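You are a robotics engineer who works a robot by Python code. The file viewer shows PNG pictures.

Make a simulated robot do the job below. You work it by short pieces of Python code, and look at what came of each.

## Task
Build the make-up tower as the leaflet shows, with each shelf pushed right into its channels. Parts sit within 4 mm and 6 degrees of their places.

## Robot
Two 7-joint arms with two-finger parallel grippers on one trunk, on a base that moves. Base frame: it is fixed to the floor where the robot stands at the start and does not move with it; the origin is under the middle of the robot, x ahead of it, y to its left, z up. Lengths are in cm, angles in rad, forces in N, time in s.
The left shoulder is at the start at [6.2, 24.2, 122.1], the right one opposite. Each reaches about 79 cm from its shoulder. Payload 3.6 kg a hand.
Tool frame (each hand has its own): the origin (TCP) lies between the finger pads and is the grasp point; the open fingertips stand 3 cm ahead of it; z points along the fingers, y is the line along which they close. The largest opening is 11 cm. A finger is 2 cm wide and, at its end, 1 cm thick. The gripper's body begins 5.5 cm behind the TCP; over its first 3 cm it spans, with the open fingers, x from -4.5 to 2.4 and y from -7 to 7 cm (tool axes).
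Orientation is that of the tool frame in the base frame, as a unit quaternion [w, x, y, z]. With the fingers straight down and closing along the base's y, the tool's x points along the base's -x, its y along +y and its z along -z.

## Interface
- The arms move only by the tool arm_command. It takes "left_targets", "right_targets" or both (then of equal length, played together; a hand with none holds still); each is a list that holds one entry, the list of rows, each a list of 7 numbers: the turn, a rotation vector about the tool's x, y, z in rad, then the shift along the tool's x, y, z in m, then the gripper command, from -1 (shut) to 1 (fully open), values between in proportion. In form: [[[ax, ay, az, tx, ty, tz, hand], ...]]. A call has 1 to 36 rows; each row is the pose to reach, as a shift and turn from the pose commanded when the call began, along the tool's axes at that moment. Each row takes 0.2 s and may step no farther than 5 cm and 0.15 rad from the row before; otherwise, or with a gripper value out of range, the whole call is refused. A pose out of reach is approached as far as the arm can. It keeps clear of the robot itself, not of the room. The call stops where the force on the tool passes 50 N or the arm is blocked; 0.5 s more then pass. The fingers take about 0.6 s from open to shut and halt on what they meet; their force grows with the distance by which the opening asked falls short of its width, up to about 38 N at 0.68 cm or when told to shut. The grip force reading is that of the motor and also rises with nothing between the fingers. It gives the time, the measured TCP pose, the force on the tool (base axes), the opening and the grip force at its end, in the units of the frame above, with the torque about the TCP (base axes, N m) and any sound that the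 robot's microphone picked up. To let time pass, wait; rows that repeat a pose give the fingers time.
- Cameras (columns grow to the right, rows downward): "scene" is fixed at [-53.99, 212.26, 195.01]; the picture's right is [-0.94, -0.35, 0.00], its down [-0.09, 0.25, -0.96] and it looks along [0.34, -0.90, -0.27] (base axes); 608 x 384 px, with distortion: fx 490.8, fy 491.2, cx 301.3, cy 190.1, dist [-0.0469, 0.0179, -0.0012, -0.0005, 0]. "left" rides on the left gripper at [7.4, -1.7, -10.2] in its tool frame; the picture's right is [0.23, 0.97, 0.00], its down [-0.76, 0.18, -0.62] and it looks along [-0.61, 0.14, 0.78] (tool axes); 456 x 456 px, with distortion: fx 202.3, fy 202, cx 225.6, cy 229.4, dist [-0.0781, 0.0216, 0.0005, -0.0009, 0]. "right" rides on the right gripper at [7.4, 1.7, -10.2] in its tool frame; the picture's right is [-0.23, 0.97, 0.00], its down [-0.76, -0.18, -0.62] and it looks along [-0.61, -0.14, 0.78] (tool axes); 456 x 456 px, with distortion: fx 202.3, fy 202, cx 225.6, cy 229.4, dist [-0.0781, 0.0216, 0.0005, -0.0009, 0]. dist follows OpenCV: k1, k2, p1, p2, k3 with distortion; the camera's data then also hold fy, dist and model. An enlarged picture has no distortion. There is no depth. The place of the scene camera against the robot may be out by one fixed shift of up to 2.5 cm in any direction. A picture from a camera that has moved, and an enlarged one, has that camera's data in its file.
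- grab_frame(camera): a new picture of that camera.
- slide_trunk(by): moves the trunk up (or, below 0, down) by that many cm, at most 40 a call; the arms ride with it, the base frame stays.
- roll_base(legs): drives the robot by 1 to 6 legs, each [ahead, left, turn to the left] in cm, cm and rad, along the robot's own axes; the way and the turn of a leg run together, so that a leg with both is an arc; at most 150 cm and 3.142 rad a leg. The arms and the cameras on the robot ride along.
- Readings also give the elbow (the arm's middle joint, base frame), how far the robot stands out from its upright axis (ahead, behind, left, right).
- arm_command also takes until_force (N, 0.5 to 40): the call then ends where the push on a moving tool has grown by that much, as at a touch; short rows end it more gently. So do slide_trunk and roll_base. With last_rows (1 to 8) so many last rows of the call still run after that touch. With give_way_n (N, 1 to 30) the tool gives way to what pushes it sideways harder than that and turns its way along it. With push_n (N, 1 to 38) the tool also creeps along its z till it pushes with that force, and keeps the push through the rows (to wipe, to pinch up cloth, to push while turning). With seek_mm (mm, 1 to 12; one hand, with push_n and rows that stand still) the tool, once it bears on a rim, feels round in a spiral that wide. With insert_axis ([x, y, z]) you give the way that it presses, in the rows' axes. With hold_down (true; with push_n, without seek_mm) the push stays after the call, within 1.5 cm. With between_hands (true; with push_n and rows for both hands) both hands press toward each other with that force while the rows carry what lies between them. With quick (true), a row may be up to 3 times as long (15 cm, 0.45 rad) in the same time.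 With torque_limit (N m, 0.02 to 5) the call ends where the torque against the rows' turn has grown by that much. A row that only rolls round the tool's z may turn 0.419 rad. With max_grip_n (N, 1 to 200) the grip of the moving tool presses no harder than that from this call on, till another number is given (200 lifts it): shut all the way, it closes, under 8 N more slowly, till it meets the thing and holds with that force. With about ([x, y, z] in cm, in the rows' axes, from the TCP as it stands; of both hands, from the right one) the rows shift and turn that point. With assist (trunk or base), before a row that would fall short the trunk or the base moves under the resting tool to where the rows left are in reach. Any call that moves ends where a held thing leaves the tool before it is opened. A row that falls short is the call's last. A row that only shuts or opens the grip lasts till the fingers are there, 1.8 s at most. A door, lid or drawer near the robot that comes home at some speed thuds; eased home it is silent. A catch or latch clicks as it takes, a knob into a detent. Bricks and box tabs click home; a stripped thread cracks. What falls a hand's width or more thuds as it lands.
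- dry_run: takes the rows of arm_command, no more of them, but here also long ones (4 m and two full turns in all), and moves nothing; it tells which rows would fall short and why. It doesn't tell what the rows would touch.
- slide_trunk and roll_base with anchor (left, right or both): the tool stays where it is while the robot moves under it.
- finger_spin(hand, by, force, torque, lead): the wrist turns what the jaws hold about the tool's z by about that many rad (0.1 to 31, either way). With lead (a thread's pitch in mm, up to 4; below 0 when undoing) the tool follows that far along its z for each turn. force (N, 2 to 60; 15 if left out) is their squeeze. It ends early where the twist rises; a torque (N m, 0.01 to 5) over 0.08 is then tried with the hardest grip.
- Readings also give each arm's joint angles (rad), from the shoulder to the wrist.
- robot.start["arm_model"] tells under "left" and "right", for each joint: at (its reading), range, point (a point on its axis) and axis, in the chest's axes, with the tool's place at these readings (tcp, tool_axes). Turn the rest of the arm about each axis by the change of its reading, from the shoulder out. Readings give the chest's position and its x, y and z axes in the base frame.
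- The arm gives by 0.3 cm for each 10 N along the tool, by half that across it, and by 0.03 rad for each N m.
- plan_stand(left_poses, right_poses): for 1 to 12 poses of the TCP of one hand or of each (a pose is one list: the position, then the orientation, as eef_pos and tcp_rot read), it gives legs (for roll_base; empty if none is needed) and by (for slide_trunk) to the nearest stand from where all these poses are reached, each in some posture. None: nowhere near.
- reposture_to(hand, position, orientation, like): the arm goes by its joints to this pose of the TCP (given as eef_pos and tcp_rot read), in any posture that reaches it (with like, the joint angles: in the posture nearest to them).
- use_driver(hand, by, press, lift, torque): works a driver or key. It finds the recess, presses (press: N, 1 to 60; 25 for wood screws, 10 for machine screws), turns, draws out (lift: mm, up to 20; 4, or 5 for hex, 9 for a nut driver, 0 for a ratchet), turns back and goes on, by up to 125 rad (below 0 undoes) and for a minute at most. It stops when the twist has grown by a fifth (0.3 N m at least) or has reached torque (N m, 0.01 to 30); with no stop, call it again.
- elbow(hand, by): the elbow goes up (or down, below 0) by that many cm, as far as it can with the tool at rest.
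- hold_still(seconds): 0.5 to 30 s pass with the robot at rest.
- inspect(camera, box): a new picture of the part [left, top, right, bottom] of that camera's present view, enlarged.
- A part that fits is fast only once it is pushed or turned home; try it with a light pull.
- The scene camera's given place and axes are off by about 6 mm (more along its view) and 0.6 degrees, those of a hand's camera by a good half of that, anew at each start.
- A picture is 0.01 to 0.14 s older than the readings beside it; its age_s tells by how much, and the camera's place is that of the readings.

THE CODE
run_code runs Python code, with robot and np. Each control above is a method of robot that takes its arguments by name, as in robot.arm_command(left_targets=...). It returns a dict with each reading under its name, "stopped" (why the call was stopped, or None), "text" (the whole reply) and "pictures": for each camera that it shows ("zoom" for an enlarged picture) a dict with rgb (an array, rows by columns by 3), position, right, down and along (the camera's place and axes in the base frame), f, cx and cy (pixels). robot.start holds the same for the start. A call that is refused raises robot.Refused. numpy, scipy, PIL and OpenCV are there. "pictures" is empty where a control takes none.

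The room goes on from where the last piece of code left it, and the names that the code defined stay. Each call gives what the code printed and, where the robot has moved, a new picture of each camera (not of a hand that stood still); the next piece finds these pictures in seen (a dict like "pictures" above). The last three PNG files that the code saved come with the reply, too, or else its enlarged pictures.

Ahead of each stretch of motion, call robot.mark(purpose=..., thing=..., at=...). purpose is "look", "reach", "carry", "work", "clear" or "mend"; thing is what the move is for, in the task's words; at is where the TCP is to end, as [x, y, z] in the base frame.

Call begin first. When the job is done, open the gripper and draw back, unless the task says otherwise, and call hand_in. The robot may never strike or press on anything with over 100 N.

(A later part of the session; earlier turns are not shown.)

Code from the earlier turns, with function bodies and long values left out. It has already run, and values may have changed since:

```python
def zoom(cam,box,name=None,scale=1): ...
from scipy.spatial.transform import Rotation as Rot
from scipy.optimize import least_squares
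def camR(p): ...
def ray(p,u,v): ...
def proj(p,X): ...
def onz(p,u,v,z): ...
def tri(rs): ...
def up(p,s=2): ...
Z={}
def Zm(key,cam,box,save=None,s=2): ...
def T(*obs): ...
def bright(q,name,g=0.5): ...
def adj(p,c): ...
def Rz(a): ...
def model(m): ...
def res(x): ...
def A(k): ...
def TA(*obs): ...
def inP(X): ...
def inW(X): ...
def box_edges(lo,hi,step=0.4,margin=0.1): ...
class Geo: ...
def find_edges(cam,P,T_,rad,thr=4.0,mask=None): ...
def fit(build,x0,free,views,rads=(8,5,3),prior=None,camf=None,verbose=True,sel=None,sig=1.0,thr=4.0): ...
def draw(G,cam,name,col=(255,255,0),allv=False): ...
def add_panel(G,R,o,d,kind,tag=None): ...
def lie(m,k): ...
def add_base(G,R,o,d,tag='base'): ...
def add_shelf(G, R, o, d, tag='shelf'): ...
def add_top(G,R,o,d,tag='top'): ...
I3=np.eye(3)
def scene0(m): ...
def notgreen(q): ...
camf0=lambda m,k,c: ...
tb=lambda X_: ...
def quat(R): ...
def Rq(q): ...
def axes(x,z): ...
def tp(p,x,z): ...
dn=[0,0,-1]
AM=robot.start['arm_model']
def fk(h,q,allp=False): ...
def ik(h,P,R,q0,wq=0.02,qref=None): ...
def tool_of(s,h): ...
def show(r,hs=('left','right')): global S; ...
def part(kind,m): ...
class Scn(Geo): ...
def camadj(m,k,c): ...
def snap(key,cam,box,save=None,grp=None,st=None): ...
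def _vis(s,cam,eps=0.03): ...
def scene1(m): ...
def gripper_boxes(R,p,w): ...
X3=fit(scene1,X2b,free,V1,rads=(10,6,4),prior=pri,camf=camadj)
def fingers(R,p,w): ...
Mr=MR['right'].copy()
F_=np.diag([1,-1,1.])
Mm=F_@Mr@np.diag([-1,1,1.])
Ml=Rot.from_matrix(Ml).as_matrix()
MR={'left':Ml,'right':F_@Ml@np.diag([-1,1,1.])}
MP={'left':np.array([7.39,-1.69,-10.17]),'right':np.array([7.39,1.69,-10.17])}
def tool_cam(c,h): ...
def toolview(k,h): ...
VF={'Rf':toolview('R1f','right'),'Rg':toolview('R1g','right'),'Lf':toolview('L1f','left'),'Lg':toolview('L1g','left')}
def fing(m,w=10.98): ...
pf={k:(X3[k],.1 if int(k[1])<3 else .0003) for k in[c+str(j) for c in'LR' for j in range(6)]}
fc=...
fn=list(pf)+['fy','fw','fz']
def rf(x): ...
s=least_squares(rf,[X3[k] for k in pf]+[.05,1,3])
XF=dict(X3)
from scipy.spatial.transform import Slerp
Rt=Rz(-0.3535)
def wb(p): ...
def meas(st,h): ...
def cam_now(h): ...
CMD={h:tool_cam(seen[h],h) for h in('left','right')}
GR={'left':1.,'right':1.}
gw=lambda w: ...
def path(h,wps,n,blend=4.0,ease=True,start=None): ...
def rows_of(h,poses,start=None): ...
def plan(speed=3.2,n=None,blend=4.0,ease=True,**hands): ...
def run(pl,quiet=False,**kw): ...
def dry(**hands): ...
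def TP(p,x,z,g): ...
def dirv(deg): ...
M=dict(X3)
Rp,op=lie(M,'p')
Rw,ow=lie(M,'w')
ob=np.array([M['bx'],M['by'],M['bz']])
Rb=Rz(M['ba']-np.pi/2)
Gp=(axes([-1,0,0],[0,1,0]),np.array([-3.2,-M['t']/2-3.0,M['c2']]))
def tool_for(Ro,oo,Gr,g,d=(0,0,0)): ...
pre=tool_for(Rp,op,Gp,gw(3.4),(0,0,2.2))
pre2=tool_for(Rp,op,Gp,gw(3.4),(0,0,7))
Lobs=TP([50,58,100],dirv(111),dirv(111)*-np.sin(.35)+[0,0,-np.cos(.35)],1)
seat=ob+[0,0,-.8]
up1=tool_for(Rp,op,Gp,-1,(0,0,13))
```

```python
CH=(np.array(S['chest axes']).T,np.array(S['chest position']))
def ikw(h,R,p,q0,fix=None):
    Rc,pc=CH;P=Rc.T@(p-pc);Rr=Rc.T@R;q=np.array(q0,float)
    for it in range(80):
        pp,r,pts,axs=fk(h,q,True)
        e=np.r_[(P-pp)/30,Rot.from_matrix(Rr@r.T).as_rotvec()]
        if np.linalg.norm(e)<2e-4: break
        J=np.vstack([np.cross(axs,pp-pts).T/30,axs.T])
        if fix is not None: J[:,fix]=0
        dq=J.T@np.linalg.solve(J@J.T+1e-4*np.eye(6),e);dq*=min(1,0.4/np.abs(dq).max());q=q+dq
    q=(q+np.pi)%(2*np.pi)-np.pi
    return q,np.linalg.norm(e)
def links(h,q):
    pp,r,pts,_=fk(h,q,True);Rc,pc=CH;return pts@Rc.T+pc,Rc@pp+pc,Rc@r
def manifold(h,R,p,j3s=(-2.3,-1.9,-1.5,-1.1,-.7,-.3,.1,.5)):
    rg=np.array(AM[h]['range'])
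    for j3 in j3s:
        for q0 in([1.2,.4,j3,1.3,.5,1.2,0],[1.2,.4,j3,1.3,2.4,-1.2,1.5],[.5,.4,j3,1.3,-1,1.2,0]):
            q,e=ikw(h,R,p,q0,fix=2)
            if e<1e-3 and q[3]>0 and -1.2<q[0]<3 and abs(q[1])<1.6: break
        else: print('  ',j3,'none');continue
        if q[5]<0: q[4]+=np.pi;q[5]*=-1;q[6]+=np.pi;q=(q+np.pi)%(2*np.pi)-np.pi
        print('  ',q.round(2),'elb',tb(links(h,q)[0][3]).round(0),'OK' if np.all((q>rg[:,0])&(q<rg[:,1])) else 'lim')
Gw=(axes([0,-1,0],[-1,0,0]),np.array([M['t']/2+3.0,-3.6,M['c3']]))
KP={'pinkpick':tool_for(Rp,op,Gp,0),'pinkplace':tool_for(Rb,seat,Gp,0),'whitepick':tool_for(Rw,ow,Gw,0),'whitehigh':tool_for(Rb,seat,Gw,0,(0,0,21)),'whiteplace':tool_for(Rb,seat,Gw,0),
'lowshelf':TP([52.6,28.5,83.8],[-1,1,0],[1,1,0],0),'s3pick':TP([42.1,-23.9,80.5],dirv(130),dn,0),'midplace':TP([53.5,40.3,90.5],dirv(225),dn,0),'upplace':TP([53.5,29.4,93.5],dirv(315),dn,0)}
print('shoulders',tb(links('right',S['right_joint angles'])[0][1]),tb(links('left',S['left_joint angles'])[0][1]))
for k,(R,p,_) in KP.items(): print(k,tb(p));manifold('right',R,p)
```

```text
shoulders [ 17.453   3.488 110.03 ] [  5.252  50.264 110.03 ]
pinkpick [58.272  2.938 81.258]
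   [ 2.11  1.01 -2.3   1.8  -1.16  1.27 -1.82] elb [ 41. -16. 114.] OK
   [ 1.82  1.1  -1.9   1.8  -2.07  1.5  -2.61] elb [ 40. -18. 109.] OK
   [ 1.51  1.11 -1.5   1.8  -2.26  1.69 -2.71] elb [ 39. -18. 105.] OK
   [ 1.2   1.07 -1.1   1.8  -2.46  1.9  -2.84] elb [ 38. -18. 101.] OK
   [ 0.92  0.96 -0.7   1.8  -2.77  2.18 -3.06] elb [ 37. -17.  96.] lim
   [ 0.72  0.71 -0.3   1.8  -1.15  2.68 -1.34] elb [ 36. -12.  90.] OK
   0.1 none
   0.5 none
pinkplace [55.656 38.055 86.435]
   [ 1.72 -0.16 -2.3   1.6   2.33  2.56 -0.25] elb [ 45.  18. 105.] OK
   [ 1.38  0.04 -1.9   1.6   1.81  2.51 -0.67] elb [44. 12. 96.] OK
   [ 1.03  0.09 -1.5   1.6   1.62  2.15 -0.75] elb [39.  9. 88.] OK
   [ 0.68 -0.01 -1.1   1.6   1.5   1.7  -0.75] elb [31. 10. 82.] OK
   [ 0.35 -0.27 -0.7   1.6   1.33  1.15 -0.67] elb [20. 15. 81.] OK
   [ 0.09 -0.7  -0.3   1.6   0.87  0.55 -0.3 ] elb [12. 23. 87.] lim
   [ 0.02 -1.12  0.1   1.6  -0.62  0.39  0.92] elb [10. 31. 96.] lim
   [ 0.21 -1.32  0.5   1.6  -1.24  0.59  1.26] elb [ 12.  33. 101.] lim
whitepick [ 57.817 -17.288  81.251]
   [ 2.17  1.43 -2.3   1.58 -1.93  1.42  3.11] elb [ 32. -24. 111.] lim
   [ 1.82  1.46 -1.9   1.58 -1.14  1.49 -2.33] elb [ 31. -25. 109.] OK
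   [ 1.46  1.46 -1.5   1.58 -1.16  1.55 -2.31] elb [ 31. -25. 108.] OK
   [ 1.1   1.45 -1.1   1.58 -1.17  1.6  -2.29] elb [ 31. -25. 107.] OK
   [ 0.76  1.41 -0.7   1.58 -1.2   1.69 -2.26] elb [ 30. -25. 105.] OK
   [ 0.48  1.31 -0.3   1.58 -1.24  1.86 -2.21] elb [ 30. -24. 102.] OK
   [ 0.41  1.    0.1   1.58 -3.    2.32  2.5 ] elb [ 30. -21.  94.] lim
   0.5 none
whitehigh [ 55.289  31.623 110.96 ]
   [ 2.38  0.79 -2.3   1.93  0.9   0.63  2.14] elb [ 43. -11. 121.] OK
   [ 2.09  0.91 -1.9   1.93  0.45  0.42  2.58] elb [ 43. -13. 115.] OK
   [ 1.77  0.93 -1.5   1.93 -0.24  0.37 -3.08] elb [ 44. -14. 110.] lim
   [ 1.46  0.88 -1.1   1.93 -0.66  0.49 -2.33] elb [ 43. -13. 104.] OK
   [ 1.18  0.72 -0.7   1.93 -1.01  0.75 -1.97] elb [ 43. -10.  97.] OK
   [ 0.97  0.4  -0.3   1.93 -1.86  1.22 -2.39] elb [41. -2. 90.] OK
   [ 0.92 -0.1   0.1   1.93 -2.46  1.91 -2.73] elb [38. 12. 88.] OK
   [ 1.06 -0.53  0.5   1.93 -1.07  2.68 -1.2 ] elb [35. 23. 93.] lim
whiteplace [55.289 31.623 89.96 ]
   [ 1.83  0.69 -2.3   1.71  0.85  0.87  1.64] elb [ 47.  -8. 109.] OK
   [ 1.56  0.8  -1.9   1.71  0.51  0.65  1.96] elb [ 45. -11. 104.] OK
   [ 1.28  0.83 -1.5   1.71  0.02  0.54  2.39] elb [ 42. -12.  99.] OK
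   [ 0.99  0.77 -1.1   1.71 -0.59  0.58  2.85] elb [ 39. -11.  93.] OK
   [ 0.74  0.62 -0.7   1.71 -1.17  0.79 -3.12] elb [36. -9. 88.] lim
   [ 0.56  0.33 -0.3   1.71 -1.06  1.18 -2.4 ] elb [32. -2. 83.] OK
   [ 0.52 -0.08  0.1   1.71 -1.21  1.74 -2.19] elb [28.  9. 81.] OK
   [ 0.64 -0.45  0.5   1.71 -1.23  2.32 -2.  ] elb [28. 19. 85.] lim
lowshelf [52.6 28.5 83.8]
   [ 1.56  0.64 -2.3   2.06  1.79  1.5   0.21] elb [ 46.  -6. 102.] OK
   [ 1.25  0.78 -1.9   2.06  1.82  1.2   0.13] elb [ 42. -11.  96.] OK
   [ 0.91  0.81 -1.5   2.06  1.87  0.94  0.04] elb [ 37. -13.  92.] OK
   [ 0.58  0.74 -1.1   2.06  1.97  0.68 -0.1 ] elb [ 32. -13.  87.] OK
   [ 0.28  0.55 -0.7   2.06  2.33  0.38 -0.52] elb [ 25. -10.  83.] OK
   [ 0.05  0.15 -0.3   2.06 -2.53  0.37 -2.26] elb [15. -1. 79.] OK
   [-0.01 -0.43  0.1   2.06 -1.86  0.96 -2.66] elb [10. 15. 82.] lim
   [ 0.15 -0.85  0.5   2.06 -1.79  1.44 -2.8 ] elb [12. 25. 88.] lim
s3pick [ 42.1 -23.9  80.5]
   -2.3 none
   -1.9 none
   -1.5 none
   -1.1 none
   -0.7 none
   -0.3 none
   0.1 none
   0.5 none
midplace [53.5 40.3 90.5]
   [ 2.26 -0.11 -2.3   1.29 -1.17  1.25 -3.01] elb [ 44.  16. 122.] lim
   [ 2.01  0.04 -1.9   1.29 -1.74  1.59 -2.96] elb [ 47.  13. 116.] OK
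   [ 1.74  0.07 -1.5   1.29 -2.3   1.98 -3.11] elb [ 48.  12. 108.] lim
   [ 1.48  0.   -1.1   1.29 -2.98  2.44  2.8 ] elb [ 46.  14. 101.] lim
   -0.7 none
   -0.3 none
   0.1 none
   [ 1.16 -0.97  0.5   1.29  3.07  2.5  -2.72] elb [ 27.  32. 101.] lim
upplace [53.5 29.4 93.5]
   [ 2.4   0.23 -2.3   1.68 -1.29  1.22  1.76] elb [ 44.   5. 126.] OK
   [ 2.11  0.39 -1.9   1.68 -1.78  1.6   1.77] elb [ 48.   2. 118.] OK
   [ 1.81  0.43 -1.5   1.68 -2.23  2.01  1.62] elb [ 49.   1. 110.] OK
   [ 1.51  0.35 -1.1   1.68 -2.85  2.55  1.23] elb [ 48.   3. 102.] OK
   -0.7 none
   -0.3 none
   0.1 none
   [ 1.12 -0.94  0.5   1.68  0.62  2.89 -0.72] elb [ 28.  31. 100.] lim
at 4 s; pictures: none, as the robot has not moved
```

```python
rng=np.random.default_rng(0)
def sols(h,R,p,j3,tries=14):
    out=[]
    for i in range(tries):
        q0=[rng.uniform(.5,2.2),rng.uniform(0,1.4),j3,1.5,rng.uniform(-3,3),(-1)**i*1.5,rng.uniform(-3,3)]
        q,e=ikw(h,R,p,q0,fix=2)
        if e<1e-3 and q[3]>0.25 and -1.2<q[0]<3 and -.8<q[1]<2.5 and not any(np.abs(q-o).max()<.05 for o in out): out.append(q)
        if len(out)==2: break
    return sorted(out,key=lambda q:-q[5])
def manifold(h,R,p,j3s=(-2.2,-1.8,-1.4,-1.0)):
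    rg=np.array(AM[h]['range'])
    for j3 in j3s:
        ss=sols(h,R,p,j3)
        print('  ',' | '.join(str(q.round(2))+(' ' if np.all((q>rg[:,0])&(q<rg[:,1])) else '!') for q in ss),'elb',tb(links(h,ss[0])[0][3]).round(0) if ss else None)
KP['pinkhigh']=tool_for(Rb,seat,Gp,0,(0,0,5))
KP['s2pick']=TP([50.5,-21.7,80.5],dirv(140),dn,0);KP['upplace2']=TP([53.5,29.4,93.5],dirv(135),dn,0);KP['midplace2']=TP([53.5,40.3,90.5],dirv(45),dn,0)
for k,(R,p,_) in KP.items(): print(k,tb(p));manifold('right',R,p)
```

```text
pinkpick [58.272  2.938 81.258]
   [ 2.04  1.04 -2.2   1.8  -1.92  1.33 -2.55]  | [ 2.04  1.04 -2.2   1.8   1.97 -1.33  1.34]  elb [ 41. -17. 112.]
   [ 1.74  1.11 -1.8   1.8  -2.12  1.54 -2.63]  | [ 1.74  1.11 -1.8   1.8   1.93 -1.54  1.42]  elb [ 40. -18. 108.]
   [ 1.43  1.11 -1.4   1.8  -2.3   1.74 -2.74]  | [ 1.43  1.11 -1.4   1.8   1.91 -1.74  1.47]  elb [ 39. -18. 104.]
   [ 1.13  1.05 -1.    1.8  -2.53  1.96 -2.88]  | [ 1.13  1.05 -1.    1.8   1.89 -1.96  1.54]  elb [ 38. -18. 100.]
pinkplace [55.656 38.055 86.435]
   [ 1.64 -0.09 -2.2   1.6   2.15  2.6  -0.41]  | [ 1.64 -0.09 -2.2   1.6   1.14 -2.6  -1.42]  elb [ 45.  16. 103.]
   [ 1.29  0.07 -1.8   1.6   1.75  2.43 -0.7 ]  | [ 1.29  0.07 -1.8   1.6   0.48 -2.43 -1.98]  elb [43. 11. 94.]
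   [ 0.94  0.08 -1.4   1.6   1.59  2.04 -0.76]  | [ 0.94  0.08 -1.4   1.6  -0.18 -2.04 -2.53]  elb [37.  9. 87.]
   [ 0.6  -0.06 -1.    1.6   1.46  1.57 -0.74]  | [ 0.6  -0.06 -1.    1.6  -0.75 -1.57 -2.95]  elb [28. 11. 82.]
whitepick [ 57.817 -17.288  81.251]
   [ 2.08  1.44 -2.2   1.58 -1.95  1.44  3.1 ]! | [ 2.08  1.44 -2.2   1.58  2.02 -1.44  0.79]  elb [ 32. -24. 110.]
   [ 1.73  1.46 -1.8   1.58 -2.02  1.5   3.08]! | [ 1.73  1.46 -1.8   1.58  2.   -1.5   0.82]  elb [ 31. -25. 109.]
   [ 1.37  1.46 -1.4   1.58 -2.08  1.56  3.06]! | [ 1.37  1.46 -1.4   1.58  1.98 -1.56  0.83]  elb [ 31. -25. 108.]
   [ 1.01  1.45 -1.    1.58 -2.15  1.62  3.03]! | [ 1.01  1.44 -1.    1.58  1.96 -1.62  0.86]  elb [ 31. -25. 107.]
whitehigh [ 55.289  31.623 110.96 ]
   [ 2.31  0.83 -2.2   1.93  0.81  0.56  2.23]  | [ 2.31  0.83 -2.2   1.93 -2.05 -0.56 -0.62]  elb [ 43. -12. 120.]
   [ 2.01  0.92 -1.8   1.93  0.3   0.39  2.72]  | [ 2.01  0.92 -1.8   1.93 -2.65 -0.39 -0.22]  elb [ 43. -14. 114.]
   [ 1.69  0.93 -1.4   1.93 -0.42  0.38 -2.93]  | [ 1.69  0.93 -1.4   1.93  2.91 -0.38  0.41]! elb [ 44. -14. 108.]
   [ 1.38  0.85 -1.    1.93 -1.04  0.54 -2.5 ]  | [ 1.38  0.85 -1.    1.93  2.37 -0.54  0.92]  elb [ 43. -12. 102.]
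whiteplace [55.289 31.623 89.96 ]
   [ 1.77  0.73 -2.2   1.71  0.78  0.8   1.71]  | [ 1.77  0.73 -2.2   1.71 -1.94 -0.8  -1.01]  elb [ 46.  -9. 107.]
   [ 1.49  0.82 -1.8   1.71  0.4   0.61  2.06]  | [ 1.49  0.82 -1.8   1.71 -2.43 -0.61 -0.77]  elb [ 44. -11. 102.]
   [ 1.2   0.82 -1.4   1.71 -0.13  0.54  2.51]  | [ 1.2   0.82 -1.4   1.71 -3.   -0.54 -0.36]! elb [ 42. -12.  97.]
   [ 0.92  0.75 -1.    1.71 -0.74  0.62  2.95]  | [ 0.92  0.75 -1.    1.71  2.71 -0.62  0.13]  elb [ 39. -11.  92.]
lowshelf [52.6 28.5 83.8]
   [ 1.49  0.69 -2.2   2.06  1.79  1.42  0.19]  | [ 1.49  0.69 -2.2   2.06 -0.54 -1.42 -2.14]  elb [ 45.  -8. 100.]
   [ 1.16  0.8  -1.8   2.06  1.83  1.13  0.11]  | [ 1.16  0.8  -1.8   2.06 -0.7  -1.13 -2.42]  elb [ 41. -11.  95.]
   [ 0.83  0.8  -1.4   2.06  1.89  0.88  0.01]  | [ 0.83  0.8  -1.4   2.06 -0.79 -0.88 -2.67]  elb [ 36. -13.  91.]
   [ 0.5   0.71 -1.    2.06  2.02  0.61 -0.16]  | [ 0.5   0.71 -1.    2.06 -0.81 -0.61 -2.99]  elb [ 30. -12.  86.]
s3pick [ 42.1 -23.9  80.5]
   [ 2.38  2.14 -2.2   1.96 -2.51  1.91 -2.71]  | [ 2.38  2.14 -2.2   1.96  1.86 -1.9   1.66]  elb [ 13. -26. 101.]
   [ 1.6   1.97 -1.8   1.96 -2.05  1.37 -2.4 ]  | [ 1.6   1.97 -1.8   1.96  1.87 -1.37  1.52]  elb [ 16. -28. 111.]
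   [ 0.98  1.96 -1.4   1.96 -1.8   1.06 -2.29]  | [ 0.98  1.96 -1.4   1.96  1.92 -1.06  1.42]  elb [ 19. -27. 117.]
   [ 0.27  2.09 -1.    1.96 -1.38  0.65 -2.28]  | [ 0.27  2.09 -1.    1.96  2.09 -0.65  1.19]  elb [ 26. -24. 123.]
midplace [53.5 40.3 90.5]
   [ 2.2  -0.06 -2.2   1.29 -1.32  1.33 -2.97]  | [ 2.2  -0.06 -2.2   1.29  2.57 -1.33  0.91]  elb [ 45.  15. 120.]
   [ 1.95  0.06 -1.8   1.29 -1.88  1.68 -2.98]  | [ 1.95  0.06 -1.8   1.29  2.28 -1.68  1.17]  elb [ 47.  12. 114.]
   [ 1.68  0.07 -1.4   1.29 -2.45  2.09  3.1 ]! | [ 1.68  0.06 -1.4   1.29  2.11 -2.08  1.38]  elb [ 47.  12. 107.]
   [ 1.42 -0.04 -1.    1.29  3.08  2.59  2.65]! | [ 1.42 -0.04 -1.    1.29  2.05 -2.59  1.61]  elb [ 45.  14. 100.]
upplace [53.5 29.4 93.5]
   [ 2.33  0.29 -2.2   1.68 -1.43  1.31  1.78]  | [ 2.33  0.29 -2.2   1.68  2.45 -1.31 -0.63]  elb [ 46.   4. 124.]
   [ 2.04  0.41 -1.8   1.68 -1.89  1.7   1.75]  | [ 2.04  0.41 -1.8   1.68  2.29 -1.7  -0.36]  elb [ 48.   1. 116.]
   [ 1.73  0.42 -1.4   1.68 -2.35  2.13  1.55]  | [ 1.73  0.42 -1.4   1.68  2.25 -2.13 -0.12]  elb [ 49.   1. 108.]
   [ 1.44  0.31 -1.    1.68 -3.11  2.76  1.02]! | [ 1.44  0.31 -1.    1.68  2.43 -2.76  0.28]  elb [ 47.   4. 101.]
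pinkhigh [55.656 38.055 91.435]
   [ 1.81 -0.1  -2.2   1.72  2.27  2.65 -0.41]  | [ 1.81 -0.1  -2.2   1.72  1.33 -2.65 -1.34]  elb [ 46.  17. 108.]
   [ 1.43  0.08 -1.8   1.72  1.75  2.59 -0.85]  | [ 1.43  0.08 -1.8   1.71  0.71 -2.59 -1.89]  elb [45. 11. 98.]
   [ 1.04  0.09 -1.4   1.72  1.6   2.17 -0.93]  | [ 1.04  0.09 -1.4   1.71 -0.02 -2.17 -2.54]  elb [40.  9. 89.]
   [ 0.66 -0.06 -1.    1.72  1.51  1.66 -0.92]  | [ 0.66 -0.06 -1.    1.71 -0.64 -1.66 -3.06]! elb [30. 11. 82.]
s2pick [ 50.5 -21.7  80.5]
   [ 2.15  1.74 -2.2   1.75 -2.14  1.55 -2.6 ]  | [ 2.15  1.74 -2.2   1.76  1.91 -1.55  1.46]  elb [ 23. -27. 107.]
   [ 1.68  1.71 -1.8   1.75 -2.04  1.44 -2.55]  | [ 1.68  1.71 -1.8   1.76  1.94 -1.44  1.42]  elb [ 24. -27. 110.]
   [ 1.22  1.7  -1.4   1.75 -1.96  1.36 -2.52]  | [ 1.22  1.7  -1.4   1.76  1.96 -1.36  1.4 ]  elb [ 25. -27. 111.]
   [ 0.75  1.73 -1.    1.75 -1.86  1.26 -2.49]  | [ 0.75  1.73 -1.    1.76  1.98 -1.26  1.36]  elb [ 25. -27. 113.]
upplace2 [53.5 29.4 93.5]
   [ 2.33  0.29 -2.2   1.68 -1.43  1.31 -1.36]  | [ 2.33  0.29 -2.2   1.68  2.45 -1.31  2.51]  elb [ 46.   4. 124.]
   [ 2.04  0.41 -1.8   1.68 -1.89  1.7  -1.39]  | [ 2.04  0.41 -1.8   1.68  2.29 -1.7   2.78]  elb [ 48.   1. 116.]
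   [ 1.73  0.42 -1.4   1.68 -2.35  2.13 -1.59]  | [ 1.73  0.42 -1.4   1.68  2.25 -2.13  3.02]! elb [ 49.   1. 108.]
   [ 1.44  0.31 -1.    1.68 -3.11  2.76 -2.12]! | [ 1.44  0.31 -1.    1.68  2.43 -2.76 -2.86]  elb [ 47.   4. 101.]
midplace2 [53.5 40.3 90.5]
   [ 2.2  -0.06 -2.2   1.29 -1.32  1.33  0.17]  | [ 2.2  -0.06 -2.2   1.29  2.57 -1.33 -2.23]  elb [ 45.  15. 120.]
   [ 1.95  0.06 -1.8   1.29 -1.88  1.68  0.16]  | [ 1.95  0.06 -1.8   1.29  2.28 -1.68 -1.97]  elb [ 47.  12. 114.]
   [ 1.68  0.06 -1.4   1.29 -2.45  2.08 -0.04]  | [ 1.68  0.06 -1.4   1.29  2.11 -2.08 -1.76]  elb [ 47.  12. 107.]
   [ 1.42 -0.04 -1.    1.29  3.08  2.59 -0.49]! | [ 1.42 -0.04 -1.    1.29  2.05 -2.59 -1.53]  elb [ 45.  14. 100.]
at 4 s; pictures: none, as the robot has not moved
```

```python
R_,p_,_=tool_for(Rp,op,Gp,0,(0,0,11))
ql,e=ikw('right',R_,p_,[1.9,1.1,-1.8,1.8,1.93,-1.7,1.42],fix=2);print(ql,e)
robot.mark(purpose='reach',thing='pink panel',at=[float(x) for x in KP['pinkpick'][1]])
try:
    r=robot.reposture_to(hand='right',position=[float(x) for x in p_],orientation=[float(x) for x in quat(R_)],like=[float(x) for x in ql]);show(r)
except robot.Refused as e: print('refused',e)
```

```text
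[ 2.017  1.137 -1.8    1.849  2.223 -1.83   1.53 ] 4.140909140650602e-05
refused it found no way there; nothing moved
at 4 s; pictures: scene
```

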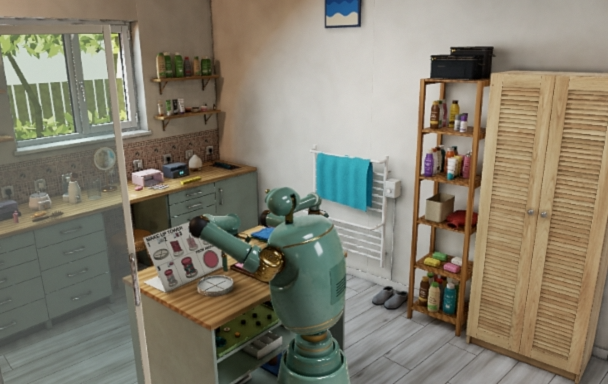

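```python
from scipy.optimize import minimize
def fkv(h,Q):
    a=AM[h];n=len(Q);R=np.tile(np.eye(3),(n,1,1));t=np.zeros((n,3));pts=[]
    for i in range(7):
        ax=np.array(a['axis'][i]);ax=ax/np.linalg.norm(ax);p=np.array(a['point'][i])
        pts.append(R@p+t);Ri=Rot.from_rotvec(np.outer(Q[:,i]-a['at'][i],ax)).as_matrix()
        t=t+np.einsum('nij,nj->ni',R,p-Ri@p);R=R@Ri
    P=R@np.array(a['tcp'])+t;RR=R@np.array(a['tool_axes']).T
    Rc,pc=CH;W_=Rt.T@Rc;o=Rt.T@pc
    return np.stack(pts,1)@W_.T+o,P@W_.T+o,W_@RR
qs=np.array(S['right_joint angles']);tt=np.linspace(0,1,17)[:,None]
def legstat(qa,qb,h='right'):
    pts,P,R=fkv(h,qa+tt*(qb-qa));d=P[-1]-P[0];s_=np.clip((P-P[0])@d/(d@d+1e-9),0,1)
    dev=np.linalg.norm(P-P[0]-s_[:,None]*d,axis=1).max();sink=min(P[0,2],P[-1,2])-P[:,2].min()
    Ln=np.linalg.norm(np.diff(P,axis=0),axis=1).sum();rr=Rot.from_matrix(R);rot=(rr[:-1].inv()*rr[1:]).magnitude().sum()
    sph=[(pts[:,3]*(1-a)+pts[:,5]*a,5.) for a in np.linspace(0,1,6)]+[(P-R[:,:,2]*8,7.),(P+R[:,:,2]*1,6.),(P+R@np.array([7.4,1.7,-10.2]),3.5)]
    cl=1e9
    for C,r in sph:
        cl=min(cl,(np.hypot(np.maximum(31.5-C[:,0],0),np.maximum(C[:,2]-79.6,0))-r).min())
        cl=min(cl,(np.linalg.norm(np.maximum(np.array([71,12,-999])-C,0)+np.maximum(C-[999,999,104],0),axis=1)-r).min())
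        cl=min(cl,(np.hypot(C[:,0]-8,C[:,1]-26)-19-r).min(),(np.hypot(C[:,0]-40,C[:,1]-38)-10-r).min())
    return dev,sink,Ln,rot,cl,P
print(legstat(qs,ql)[:5])
rg=np.array(AM['right']['range'])
def cost(qm,qe):
    c=0
    for a,b in((qs,qm),(qm,qe)):
        dev,sink,Ln,rot,cl,_=legstat(a,b);c+=Ln+15*rot+3*np.abs(b-a).max()+5*max(0,dev-14)**2+5*max(0,sink-2.5)**2+5*max(0,4-cl)**2
    return c
best=[]
for j3 in(-1.8,-1.3):
    qe,_=ikw('right',R_,p_,[1.9,1.1,j3,1.8,1.93,-1.7,1.42],fix=2)
    for q0 in([.4,.3,0,1.8,1.3,0,.8],[1.3,.8,0,.5,1.3,0,.8],[1.2,1.3,0,.6,1.3,0,.8],[.6,.5,.5,1.5,1.3,0,.8]):
        o=minimize(cost,q0,args=(qe,),method='Powell',bounds=rg+[.1,-.1],options=dict(maxfev=900,xtol=.01))
        print(j3,round(o.fun),o.x.round(2),np.round(legstat(qs,o.x)[:5],1),np.round(legstat(o.x,qe)[:5],1),legstat(qs,o.x)[5][-1].round(0));best.append((o.fun,o.x,qe))
```

```text
(np.float64(68.15214465609829), np.float64(0.0), np.float64(186.93179468595366), np.float64(6.370813512282896), np.float64(-1.4882733979169878))
-1.8 273 [-0.1   1.62  0.28  0.58  2.75  0.08  1.1 ] [15.2  0.  63.3  3.3  7.9] [15.5  1.4 79.1  3.3  4.4] [ 62. -60. 112.]
-1.8 645 [ 2.48  0.38 -0.33  0.14  1.81  0.12  0.93] [18.5  0.  92.8  3.1  7.9] [19.   0.  92.5  3.3 -1. ] [ 76. -11. 161.]
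-1.8 304 [ 1.29  1.89 -0.37  0.85  2.76 -0.54  0.73] [15.2  0.  90.5  3.8  7.9] [15.5  0.  83.3  2.8  5.7] [ 49. -51. 142.]
-1.8 1120 [-0.7   0.43  1.55  1.65 -2.36 -1.12  2.9 ] [14.7  0.2 92.   6.  -1.2] [ 24.3   0.  101.4   4.6  -0. ] [ 26. -41. 116.]
-1.3 1284 [ 1.61  1.99 -0.56  0.81 -2.51 -1.37  0.6 ] [ 19.6   0.  110.4   7.    7.9] [ 25.9   0.  102.1   5.2   5.7] [ 33. -43. 145.]
-1.3 505 [ 2.5   0.51  0.06  0.14  1.48 -0.03  0.75] [18.1  0.  88.5  3.1  7.9] [17.8  0.  87.6  3.3  0.4] [ 74. -21. 159.]
-1.3 366 [ 2.24  0.33  1.31  0.14 -1.04  1.3   0.44] [13.9  0.  70.9  2.9  7.9] [ 16.6   0.  112.7   3.6   1.4] [ 71. -20. 148.]
-1.3 875 [ 1.24  1.52  0.05  0.44 -2.36 -1.1   2.9 ] [ 20.3   0.  107.8   5.7   7.9] [21.8  0.  94.3  4.3  5.7] [ 44. -55. 138.]
at 4 s; pictures: none, as the robot has not moved
```

```python
from scipy.optimize import differential_evolution
def legv(QA,QB,h='right',m=11):
    n=len(QA);t_=np.linspace(0,1,m)
    Q=(QA[:,None]+t_[None,:,None]*(QB-QA)[:,None]).reshape(-1,7)
    pts,P,R=fkv(h,Q);pts=pts.reshape(n,m,7,3);P=P.reshape(n,m,3);R=R.reshape(n,m,3,3)
    d=P[:,-1]-P[:,0];rel=P-P[:,:1];s_=np.clip(np.einsum('nmi,ni->nm',rel,d)/((d*d).sum(1)[:,None]+1e-9),0,1)
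    dev=np.linalg.norm(rel-s_[...,None]*d[:,None],axis=2).max(1);sink=np.minimum(P[:,0,2],P[:,-1,2])-P[...,2].min(1)
    Ln=np.linalg.norm(np.diff(P,axis=1),axis=2).sum(1)
    rot=np.arccos(np.clip((np.einsum('nmij,nmij->nm',R[:,1:],R[:,:-1])-1)/2,-1,1)).sum(1)
    sph=[(pts[:,:,3]*(1-a)+pts[:,:,5]*a,5.) for a in np.linspace(0,1,5)]+[(P-R[...,2]*8,7.),(P+R[...,2]*1,6.),(P+R@np.array([7.4,1.7,-10.2]),3.5)]
    cl=np.full(n,1e9)
    for C,r in sph:
        for x in(np.hypot(np.maximum(31.5-C[...,0],0),np.maximum(C[...,2]-79.6,0)),np.linalg.norm(np.maximum(np.array([71,12,-999])-C,0)+np.maximum(C-[999,999,104],0),axis=2),np.hypot(C[...,0]-8,C[...,1]-26)-19,np.hypot(C[...,0]-40,C[...,1]-38)-10):
            cl=np.minimum(cl,(x-r).min(1))
    return dev,sink,Ln,rot,cl
js=np.linspace(-2.2,-1.0,7);QE=np.array([ikw('right',R_,p_,[1.9,1.1,j,1.8,2.2,-1.7,1.42],fix=2)[0] for j in js])
def qe_of(j): return np.stack([np.interp(j,js,QE[:,i]) for i in range(7)],-1)
def cv(X_):
    X_=X_.T;qm=X_[:,:7];qe=qe_of(X_[:,7]);c=0
    for a,b in((np.tile(qs,(len(qm),1)),qm),(qm,qe)):
        dev,sink,Ln,rot,cl=legv(a,b);c=c+Ln+12*rot+3*np.abs(b-a).max(1)+5*np.maximum(0,dev-16)**2+5*np.maximum(0,sink-3)**2+5*np.maximum(0,3-cl)**2
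    return c
res_=[]
for seed in range(4):
    o=differential_evolution(cv,list(rg+[.15,-.15])+[(-2.2,-1.0)],vectorized=True,updating='deferred',seed=seed,maxiter=220,popsize=14,polish=False,tol=1e-3)
    qm=o.x[:7];qe=qe_of(o.x[7]);res_.append((o.fun,qm,qe))
    print(round(o.fun),o.x.round(2),np.round(legstat(qs,qm)[:5],1),np.round(legstat(qm,qe)[:5],1),legstat(qs,qm)[5][-1].round(0),tb(links('right',qm)[0][3]).round(0))
```

```text
214 [-0.05  0.84  1.33  0.94  2.71 -1.56  0.91 -1.  ] [15.7  0.8 61.1  4.   2.8] [10.1  0.  56.3  2.5  5.7] [ 50. -43.  98.] [ 19. -22.  92.]
213 [-0.04  0.83  1.33  0.96  2.71 -1.52  0.93 -1.  ] [15.6  0.8 60.4  4.   2.8] [10.4  0.  57.2  2.5  5.7] [ 50. -43.  98.] [ 19. -22.  92.]
214 [-0.03  0.83  1.35  0.97  2.71 -1.6   0.92 -1.  ] [16.   0.8 61.6  4.   2.8] [10.1  0.  55.8  2.5  5.7] [ 50. -42.  98.] [ 20. -22.  92.]
214 [-0.05  0.84  1.35  0.96  2.71 -1.59  1.04 -1.  ] [15.8  0.8 61.5  4.   2.8] [10.   0.  55.9  2.5  5.7] [ 50. -43.  98.] [ 19. -22.  92.]
at 4 s; pictures: none, as the robot has not moved
```

```python
def repost(h,R,p,like):
    try:
        r=robot.reposture_to(hand=h,position=[float(x) for x in p],orientation=[float(x) for x in quat(R)],like=[float(x) for x in like])
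    except robot.Refused as e:
        print('refused',e);return None
    show(r,(h,));CMD[h]=tool_cam(cam_now(h),h);print('vs target',tb(CMD[h][1]-p),Rot.from_matrix(CMD[h][0]@R.T).as_rotvec());return r
_,qm,qe=res_[1]
robot.mark(purpose='reach',thing='pink panel',at=[float(x) for x in KP['pinkpick'][1]])
r=repost('right',R_,p_,qe)
if r is None:
    _,pm_,Rm_=links('right',qm)
    r=repost('right',Rot.from_matrix(Rm_).as_matrix(),pm_,qm)
    if r is not None: r=repost('right',R_,p_,qe)
```

```text
refused it found no way there; nothing moved
refused it found no way there; nothing moved
at 4 s; pictures: scene
```

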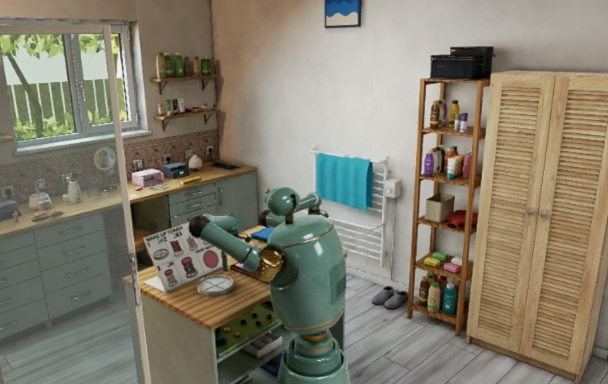

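```python
pts,P,R=fkv('right',qs+tt*(qm-qs))
for i in range(0,17,2): print(P[i].round(0),R[i][:,2].round(2),'elb',pts[i,3].round(0),'wr',pts[i,5].round(0),'frac dev',np.linalg.norm(P[i]-P[0]-tt[i]*(P[-1]-P[0])).round(1))
def jpath(h,qlist,m):
    out=[]
    for a,b in zip(qlist[:-1],qlist[1:]):
        _,P,R=fkv(h,a+np.linspace(0,1,m+1)[1:,None]*(b-a))
        out+=[(Rot.from_matrix(Rt@r).as_matrix(),wb(p),1) for p,r in zip(P,R)]
    return out
tail=[pre,up1,tool_for(Rb,seat,Gp,-1,(0,0,8)),tool_for(Rb,seat,Gp,-1)]
w=jpath('right',[qs,qm,qe],14)+tail
def dry2(**hands):
    try: return dry(**hands)
    except robot.Refused as e: print('refused',e)
dry2(right=w,left=[Lobs]*len(w));
```

```text
[ 39. -23.  95.] [-0.  0. -1.] elb [ 49.   4. 108.] wr [ 39. -23. 113.] frac dev 0.0
[ 35. -32.  94.] [-0.34 -0.34 -0.87] elb [ 47.   1. 101.] wr [ 41. -26. 111.] frac dev 9.1
[ 33. -42.  97.] [-0.48 -0.69 -0.54] elb [45. -2. 96.] wr [ 43. -29. 107.] frac dev 16.5
[ 36. -49. 102.] [-0.36 -0.93 -0.11] elb [41. -6. 92.] wr [ 43. -32. 104.] frac dev 21.1
[ 42. -53. 105.] [-0.05 -0.96  0.26] elb [37. -9. 89.] wr [ 42. -35. 100.] frac dev 22.5
[ 48. -54. 107.] [ 0.34 -0.8   0.49] elb [ 32. -13.  87.] wr [ 41. -38.  97.] frac dev 20.6
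[ 52. -51. 105.] [ 0.68 -0.5   0.54] elb [ 27. -16.  88.] wr [ 39. -42.  95.] frac dev 15.7
[ 52. -47. 102.] [ 0.89 -0.13  0.45] elb [ 23. -19.  89.] wr [ 36. -45.  93.] frac dev 8.5
[ 50. -43.  98.] [0.94 0.22 0.27] elb [ 19. -22.  92.] wr [ 32. -48.  93.] frac dev 0.0
right hand would fall short: row 11, 32 (row 11: the arm is stretched; short by 1.7 cm and 3.822 rad; another posture of the arm reaches the last pose; with assist the robot looks for a place from which the rows are in reach)
at 4 s; pictures: scene
```

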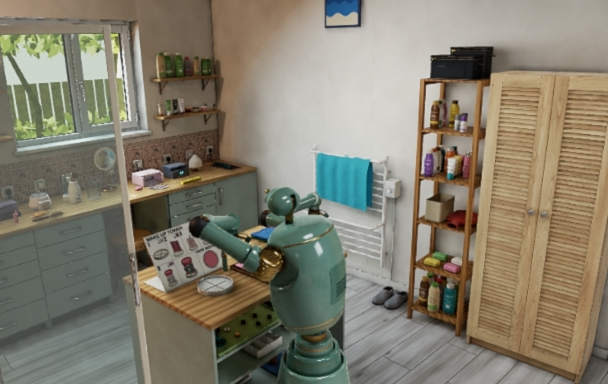

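```python
def rows_of(h,poses,start=None):
    R0,p0=start or CMD[h];out=[];prev=np.zeros(3)
    for R,p,g in poses:
        v=Rot.from_matrix(R0.T@R).as_rotvec();a=np.linalg.norm(v)
        if a>1e-6:
            v2=v*(1-2*np.pi/a)
            if np.linalg.norm(v2-prev)<np.linalg.norm(v-prev): v=v2
        prev=v;out.append([*v,*(R0.T@(p-p0)/100),float(g)])
    return out
dry2(right=w,left=[Lobs]*len(w))
_legv=legv
def legv(QA,QB,h='right',m=11):
    dev,sink,Ln,rot,cl=_legv(QA,QB,h,m)
    n=len(QA);t_=np.linspace(0,1,m);Q=(QA[:,None]+t_[None,:,None]*(QB-QA)[:,None]).reshape(-1,7)
    P=fkv(h,Q)[1].reshape(n,m,3)
    return np.linalg.norm(P-P[:,:1]-t_[None,:,None]*(P[:,-1:]-P[:,:1]),axis=2).max(1),sink,Ln,rot,cl
def cv(X_):
    X_=X_.T;qm=X_[:,:7];qe=qe_of(X_[:,7]);c=0
    for a,b in((np.tile(qs,(len(qm),1)),qm),(qm,qe)):
        dev,sink,Ln,rot,cl=legv(a,b);c=c+Ln+12*rot+3*np.abs(b-a).max(1)+5*np.maximum(0,dev-16)**2+5*np.maximum(0,sink-3)**2+5*np.maximum(0,5-cl)**2
    return c
res_=[]
for seed in range(3):
    o=differential_evolution(cv,list(rg+[.2,-.2])+[(-2.2,-1.0)],vectorized=True,updating='deferred',seed=seed,maxiter=200,popsize=14,polish=False,tol=1e-3)
    qm=o.x[:7];qe=qe_of(o.x[7]);res_.append((o.fun,qm,qe))
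    print(round(o.fun),o.x.round(2),np.round(legv(qs[None],qm[None]),1).ravel(),np.round(legv(qm[None],qe[None]),1).ravel(),legstat(qs,qm)[5][-1].round(0),tb(links('right',qm)[0][3]).round(0))
```

```text
right hand would fall short: row 31, 32 (row 31: joint 3, 7 at its end (1 is at the shoulder); short by 21.0 cm and 2.758 rad; another posture of the arm reaches the last pose; with assist the robot looks for a place from which the rows are in reach)
288 [-0.32  1.91  0.16  1.1   2.66  2.02  1.25 -1.4 ] [18.   0.  53.3  2.3  7.9] [18.5  1.4 79.2  4.6  4.3] [ 57. -48. 118.] [ 33. -23. 118.]
245 [-0.13  1.51  0.82  0.24  2.66 -0.57  0.95 -1.  ] [17.6  0.  55.6  3.3  7.9] [17.2  0.6 77.7  3.2  5.1] [ 53. -65. 109.] [ 27. -26. 110.]
245 [-0.15  1.51  0.84  0.24  2.66 -0.57  1.04 -1.  ] [17.5  0.  55.5  3.3  7.9] [17.2  0.6 77.8  3.2  5.1] [ 52. -65. 109.] [ 27. -26. 110.]
at 4 s; pictures: scene
```

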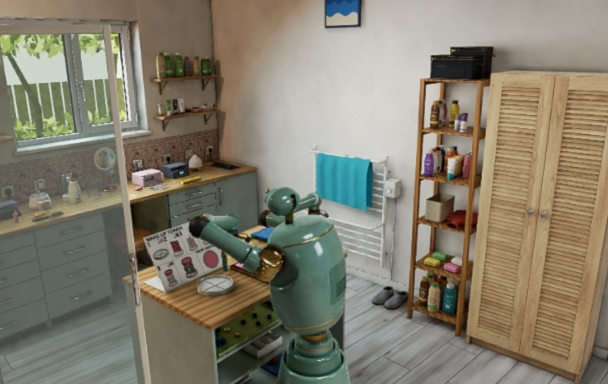

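```python
def cv3(X_):
    X_=X_.T;q1=X_[:,:7];q2=X_[:,7:14];qe=qe_of(X_[:,14]);c=0
    for a,b in((np.tile(qs,(len(q1),1)),q1),(q1,q2),(q2,qe)):
        dev,sink,Ln,rot,cl=legv(a,b,m=9);c=c+Ln+12*rot+4*np.abs(b-a).max(1)+5*np.maximum(0,dev-13)**2+5*np.maximum(0,sink-2.5)**2+5*np.maximum(0,4.5-cl)**2
    return c
def cem(f,mu,sd,lo,hi,it=70,n=260,seed=0):
    g=np.random.default_rng(seed);mu=np.array(mu,float);C=np.eye(len(mu))*sd**2;bb=(1e9,None)
    for i in range(it):
        X_=np.clip(g.multivariate_normal(mu,C,n),lo,hi);c=f(X_.T);k=np.argsort(c)[:n//6]
        if c[k[0]]<bb[0]: bb=(c[k[0]],X_[k[0]])
        d=X_[k]-mu;C=.7*C+.3*(d.T@d/len(k))+1e-6*np.eye(len(mu));mu=X_[k].mean(0)
    return bb
lo=np.r_[rg[:,0]+.2,rg[:,0]+.2,-2.0];hi=np.r_[rg[:,1]-.2,rg[:,1]-.2,-1.1];lo[3]=lo[10]=.5
qa=np.array([-0.04,0.83,1.33,0.96,2.6,-1.52,0.93]);res3=[]
for i,mu in enumerate([np.r_[(qs+qa)/2,qa,-1.2],np.r_[[.7,.3,.9,1.8,1.2,1.,.4],[.5,.6,-.3,1.5,1.8,-.8,1.1],-1.3],np.r_[[1.,.3,.9,1.2,1.2,1.5,.4],[.6,.8,0,1.,2.2,-.3,1.1],-1.3]]):
    c,x=cem(cv3,mu,.3,lo,hi,seed=i);Q=[qs,x[:7],x[7:14],qe_of(x[14])];res3.append((c,Q))
    print(round(c),x.round(2))
    for a,b in zip(Q[:-1],Q[1:]): print('   ',np.round(legv(a[None],b[None]),1).ravel(),legstat(a,b)[5][-1].round(0),tb(links('right',b)[0][3]).round(0))
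```

```text
187 [ 1.13 -0.17  0.54  1.76  1.01  1.27  0.7   0.36  1.48  0.18  1.38  2.66 -0.94  1.   -1.1 ]
    [ 9.3  0.  36.   1.8  7.9] [ 63. -16. 112.] [41. 14. 93.]
    [11.   0.  25.9  2.7  4.1] [ 71. -16. 112.] [ 28. -26. 108.]
    [ 7.7  0.1 30.6  1.8  5.6] [58.  3. 92.] [ 40. -18. 106.]
187 [ 1.13 -0.17  0.53  1.76  1.01  1.27  0.7   0.36  1.48  0.19  1.38  2.66 -0.95  1.01 -1.1 ]
    [ 9.3  0.  36.2  1.8  7.9] [ 63. -16. 112.] [41. 14. 93.]
    [11.   0.  25.9  2.7  4.1] [ 70. -15. 112.] [ 28. -26. 108.]
    [ 7.6  0.1 30.3  1.8  5.6] [58.  3. 92.] [ 40. -18. 106.]
187 [ 1.13 -0.17  0.54  1.77  1.01  1.27  0.72  0.36  1.48  0.19  1.38  2.66 -0.94  1.01 -1.1 ]
    [ 9.3  0.  35.9  1.8  7.9] [ 62. -16. 112.] [41. 14. 93.]
    [10.9  0.  25.9  2.7  4.1] [ 70. -16. 112.] [ 28. -26. 108.]
    [ 7.7  0.1 30.6  1.8  5.6] [58.  3. 92.] [ 40. -18. 106.]
at 4 s; pictures: none, as the robot has not moved
```

```python
Q=res3[0][1]
def via(h,q):
    _,p,R=links(h,q);return repost(h,Rot.from_matrix(R).as_matrix(),p,q)
robot.mark(purpose='reach',thing='pink panel',at=[float(x) for x in KP['pinkpick'][1]])
r=via('right',Q[1])
if r is not None:
    r=via('right',Q[2])
    if r is not None: r=repost('right',R_,p_,Q[3])
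```

```text
t 7.4 stopped: None
right uvz [ 62.69  -15.869 111.88 ] F [ 0.642 -0.296  0.4  ] T [0.009 0.003 0.   ] w 10.98 g 0.1 q [2.375, -0.4, 2.267, 1.761, -1.292, 0.92, 2.489] elb [ 41.  20. 124.]
vs target [ 0.189 -0.004 -0.204] [-0.001 -0.001  0.002]
refused it found no way there; nothing moved
at 7 s; pictures: scene, right
```

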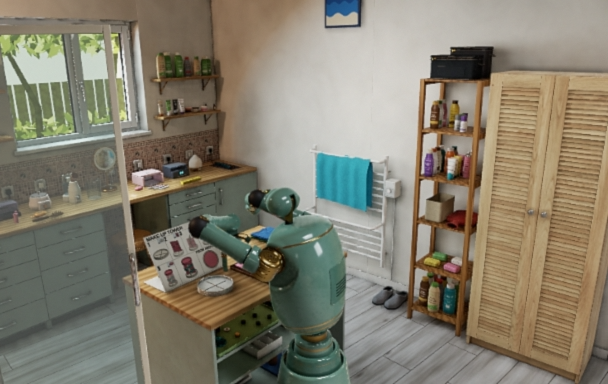

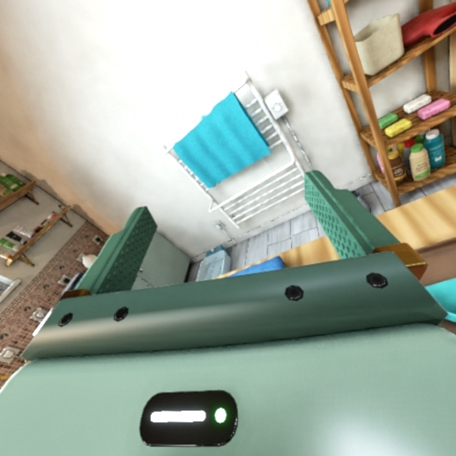

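```python
qs=np.array(S['right_joint angles']);CH=(np.array(S['chest axes']).T,np.array(S['chest position']));print(CH)
print('direct',[np.round(legv(qs[None],q[None]),1).ravel() for q in QE[::2]])
def cv(X_):
    X_=X_.T;qm=X_[:,:7];qe=qe_of(X_[:,7]);c=0
    for a,b in((np.tile(qs,(len(qm),1)),qm),(qm,qe)):
        dev,sink,Ln,rot,cl=legv(a,b);c=c+Ln+12*rot+3*np.abs(b-a).max(1)+5*np.maximum(0,dev-14)**2+5*np.maximum(0,sink-2.5)**2+5*np.maximum(0,5-cl)**2
    return c
res_=[];bd=rg+[.2,-.2];bd[1,0]=.2;bd[3,0]=.4
for seed in range(3):
    o=differential_evolution(cv,list(bd)+[(-2.2,-1.0)],vectorized=True,updating='deferred',seed=seed,maxiter=200,popsize=14,polish=False,tol=1e-3)
    qm=o.x[:7];qe=qe_of(o.x[7]);res_.append((o.fun,qm,qe))
    print(round(o.fun),o.x.round(2),np.round(legv(qs[None],qm[None]),1).ravel(),np.round(legv(qm[None],qe[None]),1).ravel(),legstat(qs,qm)[5][-1].round(0),tb(links('right',qm)[0][3]).round(0))
w=[(R_,p_,1)]+tail
dry2(right=w,left=[Lobs]*len(w));
```

```text
(array([[ 0.968,  0.098,  0.233],
       [-0.096,  0.995, -0.023],
       [-0.234,  0.   ,  0.972]]), array([ 18.2 ,  21.59, 110.23]))
direct [array([ 78.3,   0. , 218.3,   5.7,  -5.3]), array([ 72. ,   0. , 201.5,   5.5,   1.5]), array([ 64.9,   0. , 183. ,   5.3,   0.8]), array([ 57. ,   0. , 162.2,   5.1,  -0. ])]
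197 [ 0.81  0.58  0.3   1.54  0.28 -2.66  2.8  -1.  ] [15.   0.  39.8  3.   3. ] [14.7  0.  46.1  2.6  5.2] [ 58. -28.  96.] [38. -9. 90.]
199 [ 0.75  0.63  0.19  1.14 -1.05 -1.48  2.8  -1.  ] [14.6  0.  36.9  2.8  3. ] [14.7  0.  51.8  3.   4.9] [ 66. -34. 101.] [ 37. -11.  90.]
199 [ 0.75  0.63  0.19  1.15 -1.02 -1.51  2.79 -1.  ] [14.6  0.  36.7  2.8  3. ] [14.8  0.  51.7  3.   5. ] [ 66. -34. 101.] [ 37. -11.  90.]
right hand would fall short: row 4, 5 (row 4: joint 2, 3 at its end (1 is at the shoulder); short by 29.6 cm and 1.78 rad; another posture of the arm reaches the last pose; with assist the robot looks for a place from which the rows are in reach)
at 7 s; pictures: scene
```

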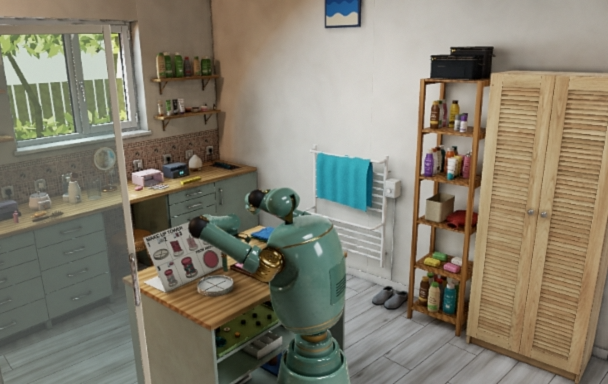

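```python
print(tb(links('right',qs)[1]),tb(S['right_eef_pos']),Rot.from_matrix(links('right',qs)[2]@Rq(S['right_tcp_rot']).T).as_rotvec())
def cv1(X_):
    qm=X_.T;dev,sink,Ln,rot,cl=legv(np.tile(qs,(len(qm),1)),qm)
    c=Ln+12*rot+20*np.maximum(0,dev-16)**2+5*np.maximum(0,sink-2.5)**2+5*np.maximum(0,5-cl)**2
    d2=legv(qm,np.tile(QE[5],(len(qm),1)))
    return c+d2[2]+12*d2[3]+5*np.maximum(0,3-d2[4])**2
for j3max in(0.2,-0.3,-0.8):
    b2=bd.copy();b2[2,1]=j3max;b2[5,1]=-.4
    o=differential_evolution(cv1,list(b2),vectorized=True,updating='deferred',seed=1,maxiter=200,popsize=14,polish=False,tol=1e-3)
    qm=o.x;L_=links('right',qm)
    print(round(o.fun),qm.round(2),np.round(legv(qs[None],qm[None]),1).ravel(),np.round(legv(qm[None],QE[5][None]),1).ravel(),tb(L_[1]).round(0),'elb',tb(L_[0][3]).round(0),'wr',tb(L_[0][5]).round(0))
    res_.append((o.fun,qm))
print(robot.reposture_to.__doc__)
```

```text
[ 62.672 -15.714 112.026] [ 62.69  -15.869 111.88 ] [-0.001 -0.    -0.002]
170 [ 1.01  0.35  0.15  1.57 -0.11 -2.62  2.79] [16.   0.  37.1  2.8  3. ] [17.   0.  45.5  2.8  2.9] [ 62. -18. 102.] elb [42. -1. 91.] wr [ 64.  -1. 110.]
219 [ 0.43  1.2  -0.3   0.73 -0.9  -1.66  2.8 ] [16.2  0.2 50.4  3.9  3. ] [16.1  2.4 62.5  3.2  3.1] [ 58. -47. 104.] elb [ 30. -23.  99.] wr [ 53. -38.  89.]
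304 [ 0.55  1.82 -0.8   0.4  -1.18 -0.99  2.8 ] [16.5  0.  80.9  4.6  3. ] [25.7  3.3 95.6  3.7  2.1] [ 49. -60. 132.] elb [ 25. -26. 116.] wr [ 38. -52. 118.]
None
at 7 s; pictures: none, as the robot has not moved
```

```python
robot.mark(purpose='reach',thing='pink panel',at=[float(x) for x in KP['pinkpick'][1]])
r=via('right',res_[-2][1])
```

```text
refused it found no way there; nothing moved
at 7 s; pictures: scene
```

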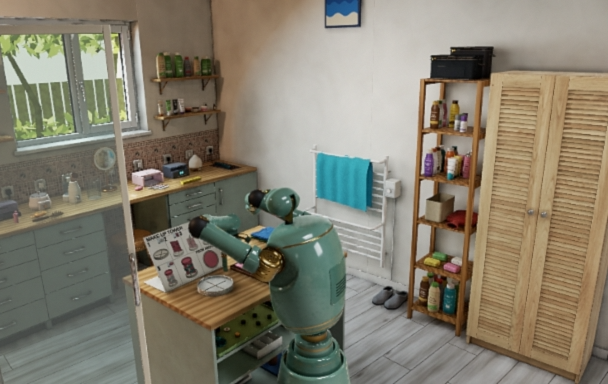

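```python
def follow(h,q,poses):
    rg_=np.array(AM[h]['range']);Rc,pc=CH;out=[];q=np.array(q,float)
    for R,p,_ in poses:
        P=Rc.T@(p-pc);Rr=Rc.T@R
        for it in range(25):
            pp,r,pts,axs=fk(h,q,True);e=np.r_[(P-pp)/30,Rot.from_matrix(Rr@r.T).as_rotvec()]
            if np.linalg.norm(e)<3e-4: break
            J=np.vstack([np.cross(axs,pp-pts).T/30,axs.T])
            for _k in range(3):
                dq=J.T@np.linalg.solve(J@J.T+1e-3*np.eye(6),e);bad=((q+dq<rg_[:,0])&(dq<0))|((q+dq>rg_[:,1])&(dq>0))
                if not bad.any(): break
                J[:,bad]=0
            q=np.clip(q+dq*min(1,.15/np.abs(dq).max()),rg_[:,0],rg_[:,1])
        out.append(np.r_[q,np.linalg.norm(e)])
    return np.array(out)
for qE in([1.85,0.65,-1.7,0.75,2.1,-0.45,1.4],[1.85,0.8,-1.7,0.85,2.1,-0.4,1.4]):
    qE=np.array(qE);L_=links('right',qE);RE=Rot.from_matrix(L_[2]).as_matrix();pE=L_[1]
    pl=plan(right=[(RE,pE,1)]);Fq=follow('right',qs,pl['right']);q1=Fq[-1,:7]
    print('E',tb(pE).round(0),(Rt.T@RE)[:,2].round(2),len(Fq),Fq[-1].round(2))
    for j3 in(-2.4,-1.8,-1.2,-.6):
        for q in sols('right',RE,pE,j3): print('   ',q.round(2),np.round(legv(q1[None],q[None]),1).ravel())
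    dry2(right=[(RE,pE,1)])
```

```text
E [ 91.  10. 102.] [ 0.81  0.42 -0.4 ] 32 [ 1.51  0.18  0.9   0.44 -2.82  0.97  2.95  0.35]
    [ 2.08  0.55 -2.4   0.75 -0.09  0.3  -2.54] [26.3  0.  60.6  6.2 -3.9]
    [ 2.08  0.55 -2.4   0.75 -3.08 -0.3   0.75] [24.9  0.  59.1  6.2 -3.9]
    [ 1.89  0.65 -1.8   0.75 -1.15  0.42 -2.  ] [18.5  0.  41.5  6.2 -3.9]
    [ 1.89  0.64 -1.8   0.75  2.21 -0.42  1.35] [29.1  0.  60.8  1.9 -3.9]
    [ 1.67  0.63 -1.2   0.75 -1.76  0.63 -1.95] [12.3  0.  27.4  6.2 -3.9]
    [ 1.67  0.63 -1.2   0.75  1.7  -0.63  1.51] [24.9  0.  50.8  1.9 -3.9]
    [ 1.49  0.52 -0.6   0.75 -2.26  0.86 -2.1 ] [ 7.   0.  16.   6.2 -3.9]
    [ 1.49  0.52 -0.6   0.75  1.33 -0.86  1.5 ] [21.5  0.  44.4  1.9 -3.9]
right hand would fall short: row 1 (row 1: joint 2, 5 at its end (1 is at the shoulder); short by 17.0 cm and 1.222 rad; another posture of the arm reaches the last pose; with assist the robot looks for a place from which the rows are in reach)
E [ 90.   3. 102.] [ 0.85  0.38 -0.37] 31 [ 1.53  0.28  1.11  0.35 -2.85  0.95  2.82  0.38]
    [ 2.12  0.7  -2.4   0.85  0.04  0.25 -2.66] [29.9  0.  70.2  6.2 -0.8]
    [ 2.12  0.7  -2.4   0.85 -2.98 -0.25  0.61] [28.7  0.  69.3  6.2  1.9]
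    [ 1.89  0.8  -1.8   0.85 -1.12  0.37 -1.98] [22.2  0.  51.2  6.2  1.6]
    [ 1.89  0.79 -1.8   0.85  2.2  -0.37  1.34] [32.9  0.  70.4  2.   2.7]
    [ 1.64  0.78 -1.2   0.85 -1.71  0.58 -1.91] [16.1  0.  36.9  6.2  2.7]
    [ 1.64  0.78 -1.2   0.85  1.73 -0.58  1.53] [28.5  0.  59.4  1.9  2.7]
    [ 1.43  0.66 -0.6   0.85 -2.18  0.83 -2.05] [10.8  0.  24.7  6.2  2.7]
    [ 1.43  0.66 -0.6   0.85  1.4  -0.83  1.53] [24.9  0.  50.8  2.   2.7]
right hand would fall short: row 1 (row 1: joint 2, 5, 7 at its end (1 is at the shoulder); short by 14.2 cm and 1.117 rad; another posture of the arm reaches the last pose; with assist the robot looks for a place from which the rows are in reach)
at 7 s; pictures: scene
```

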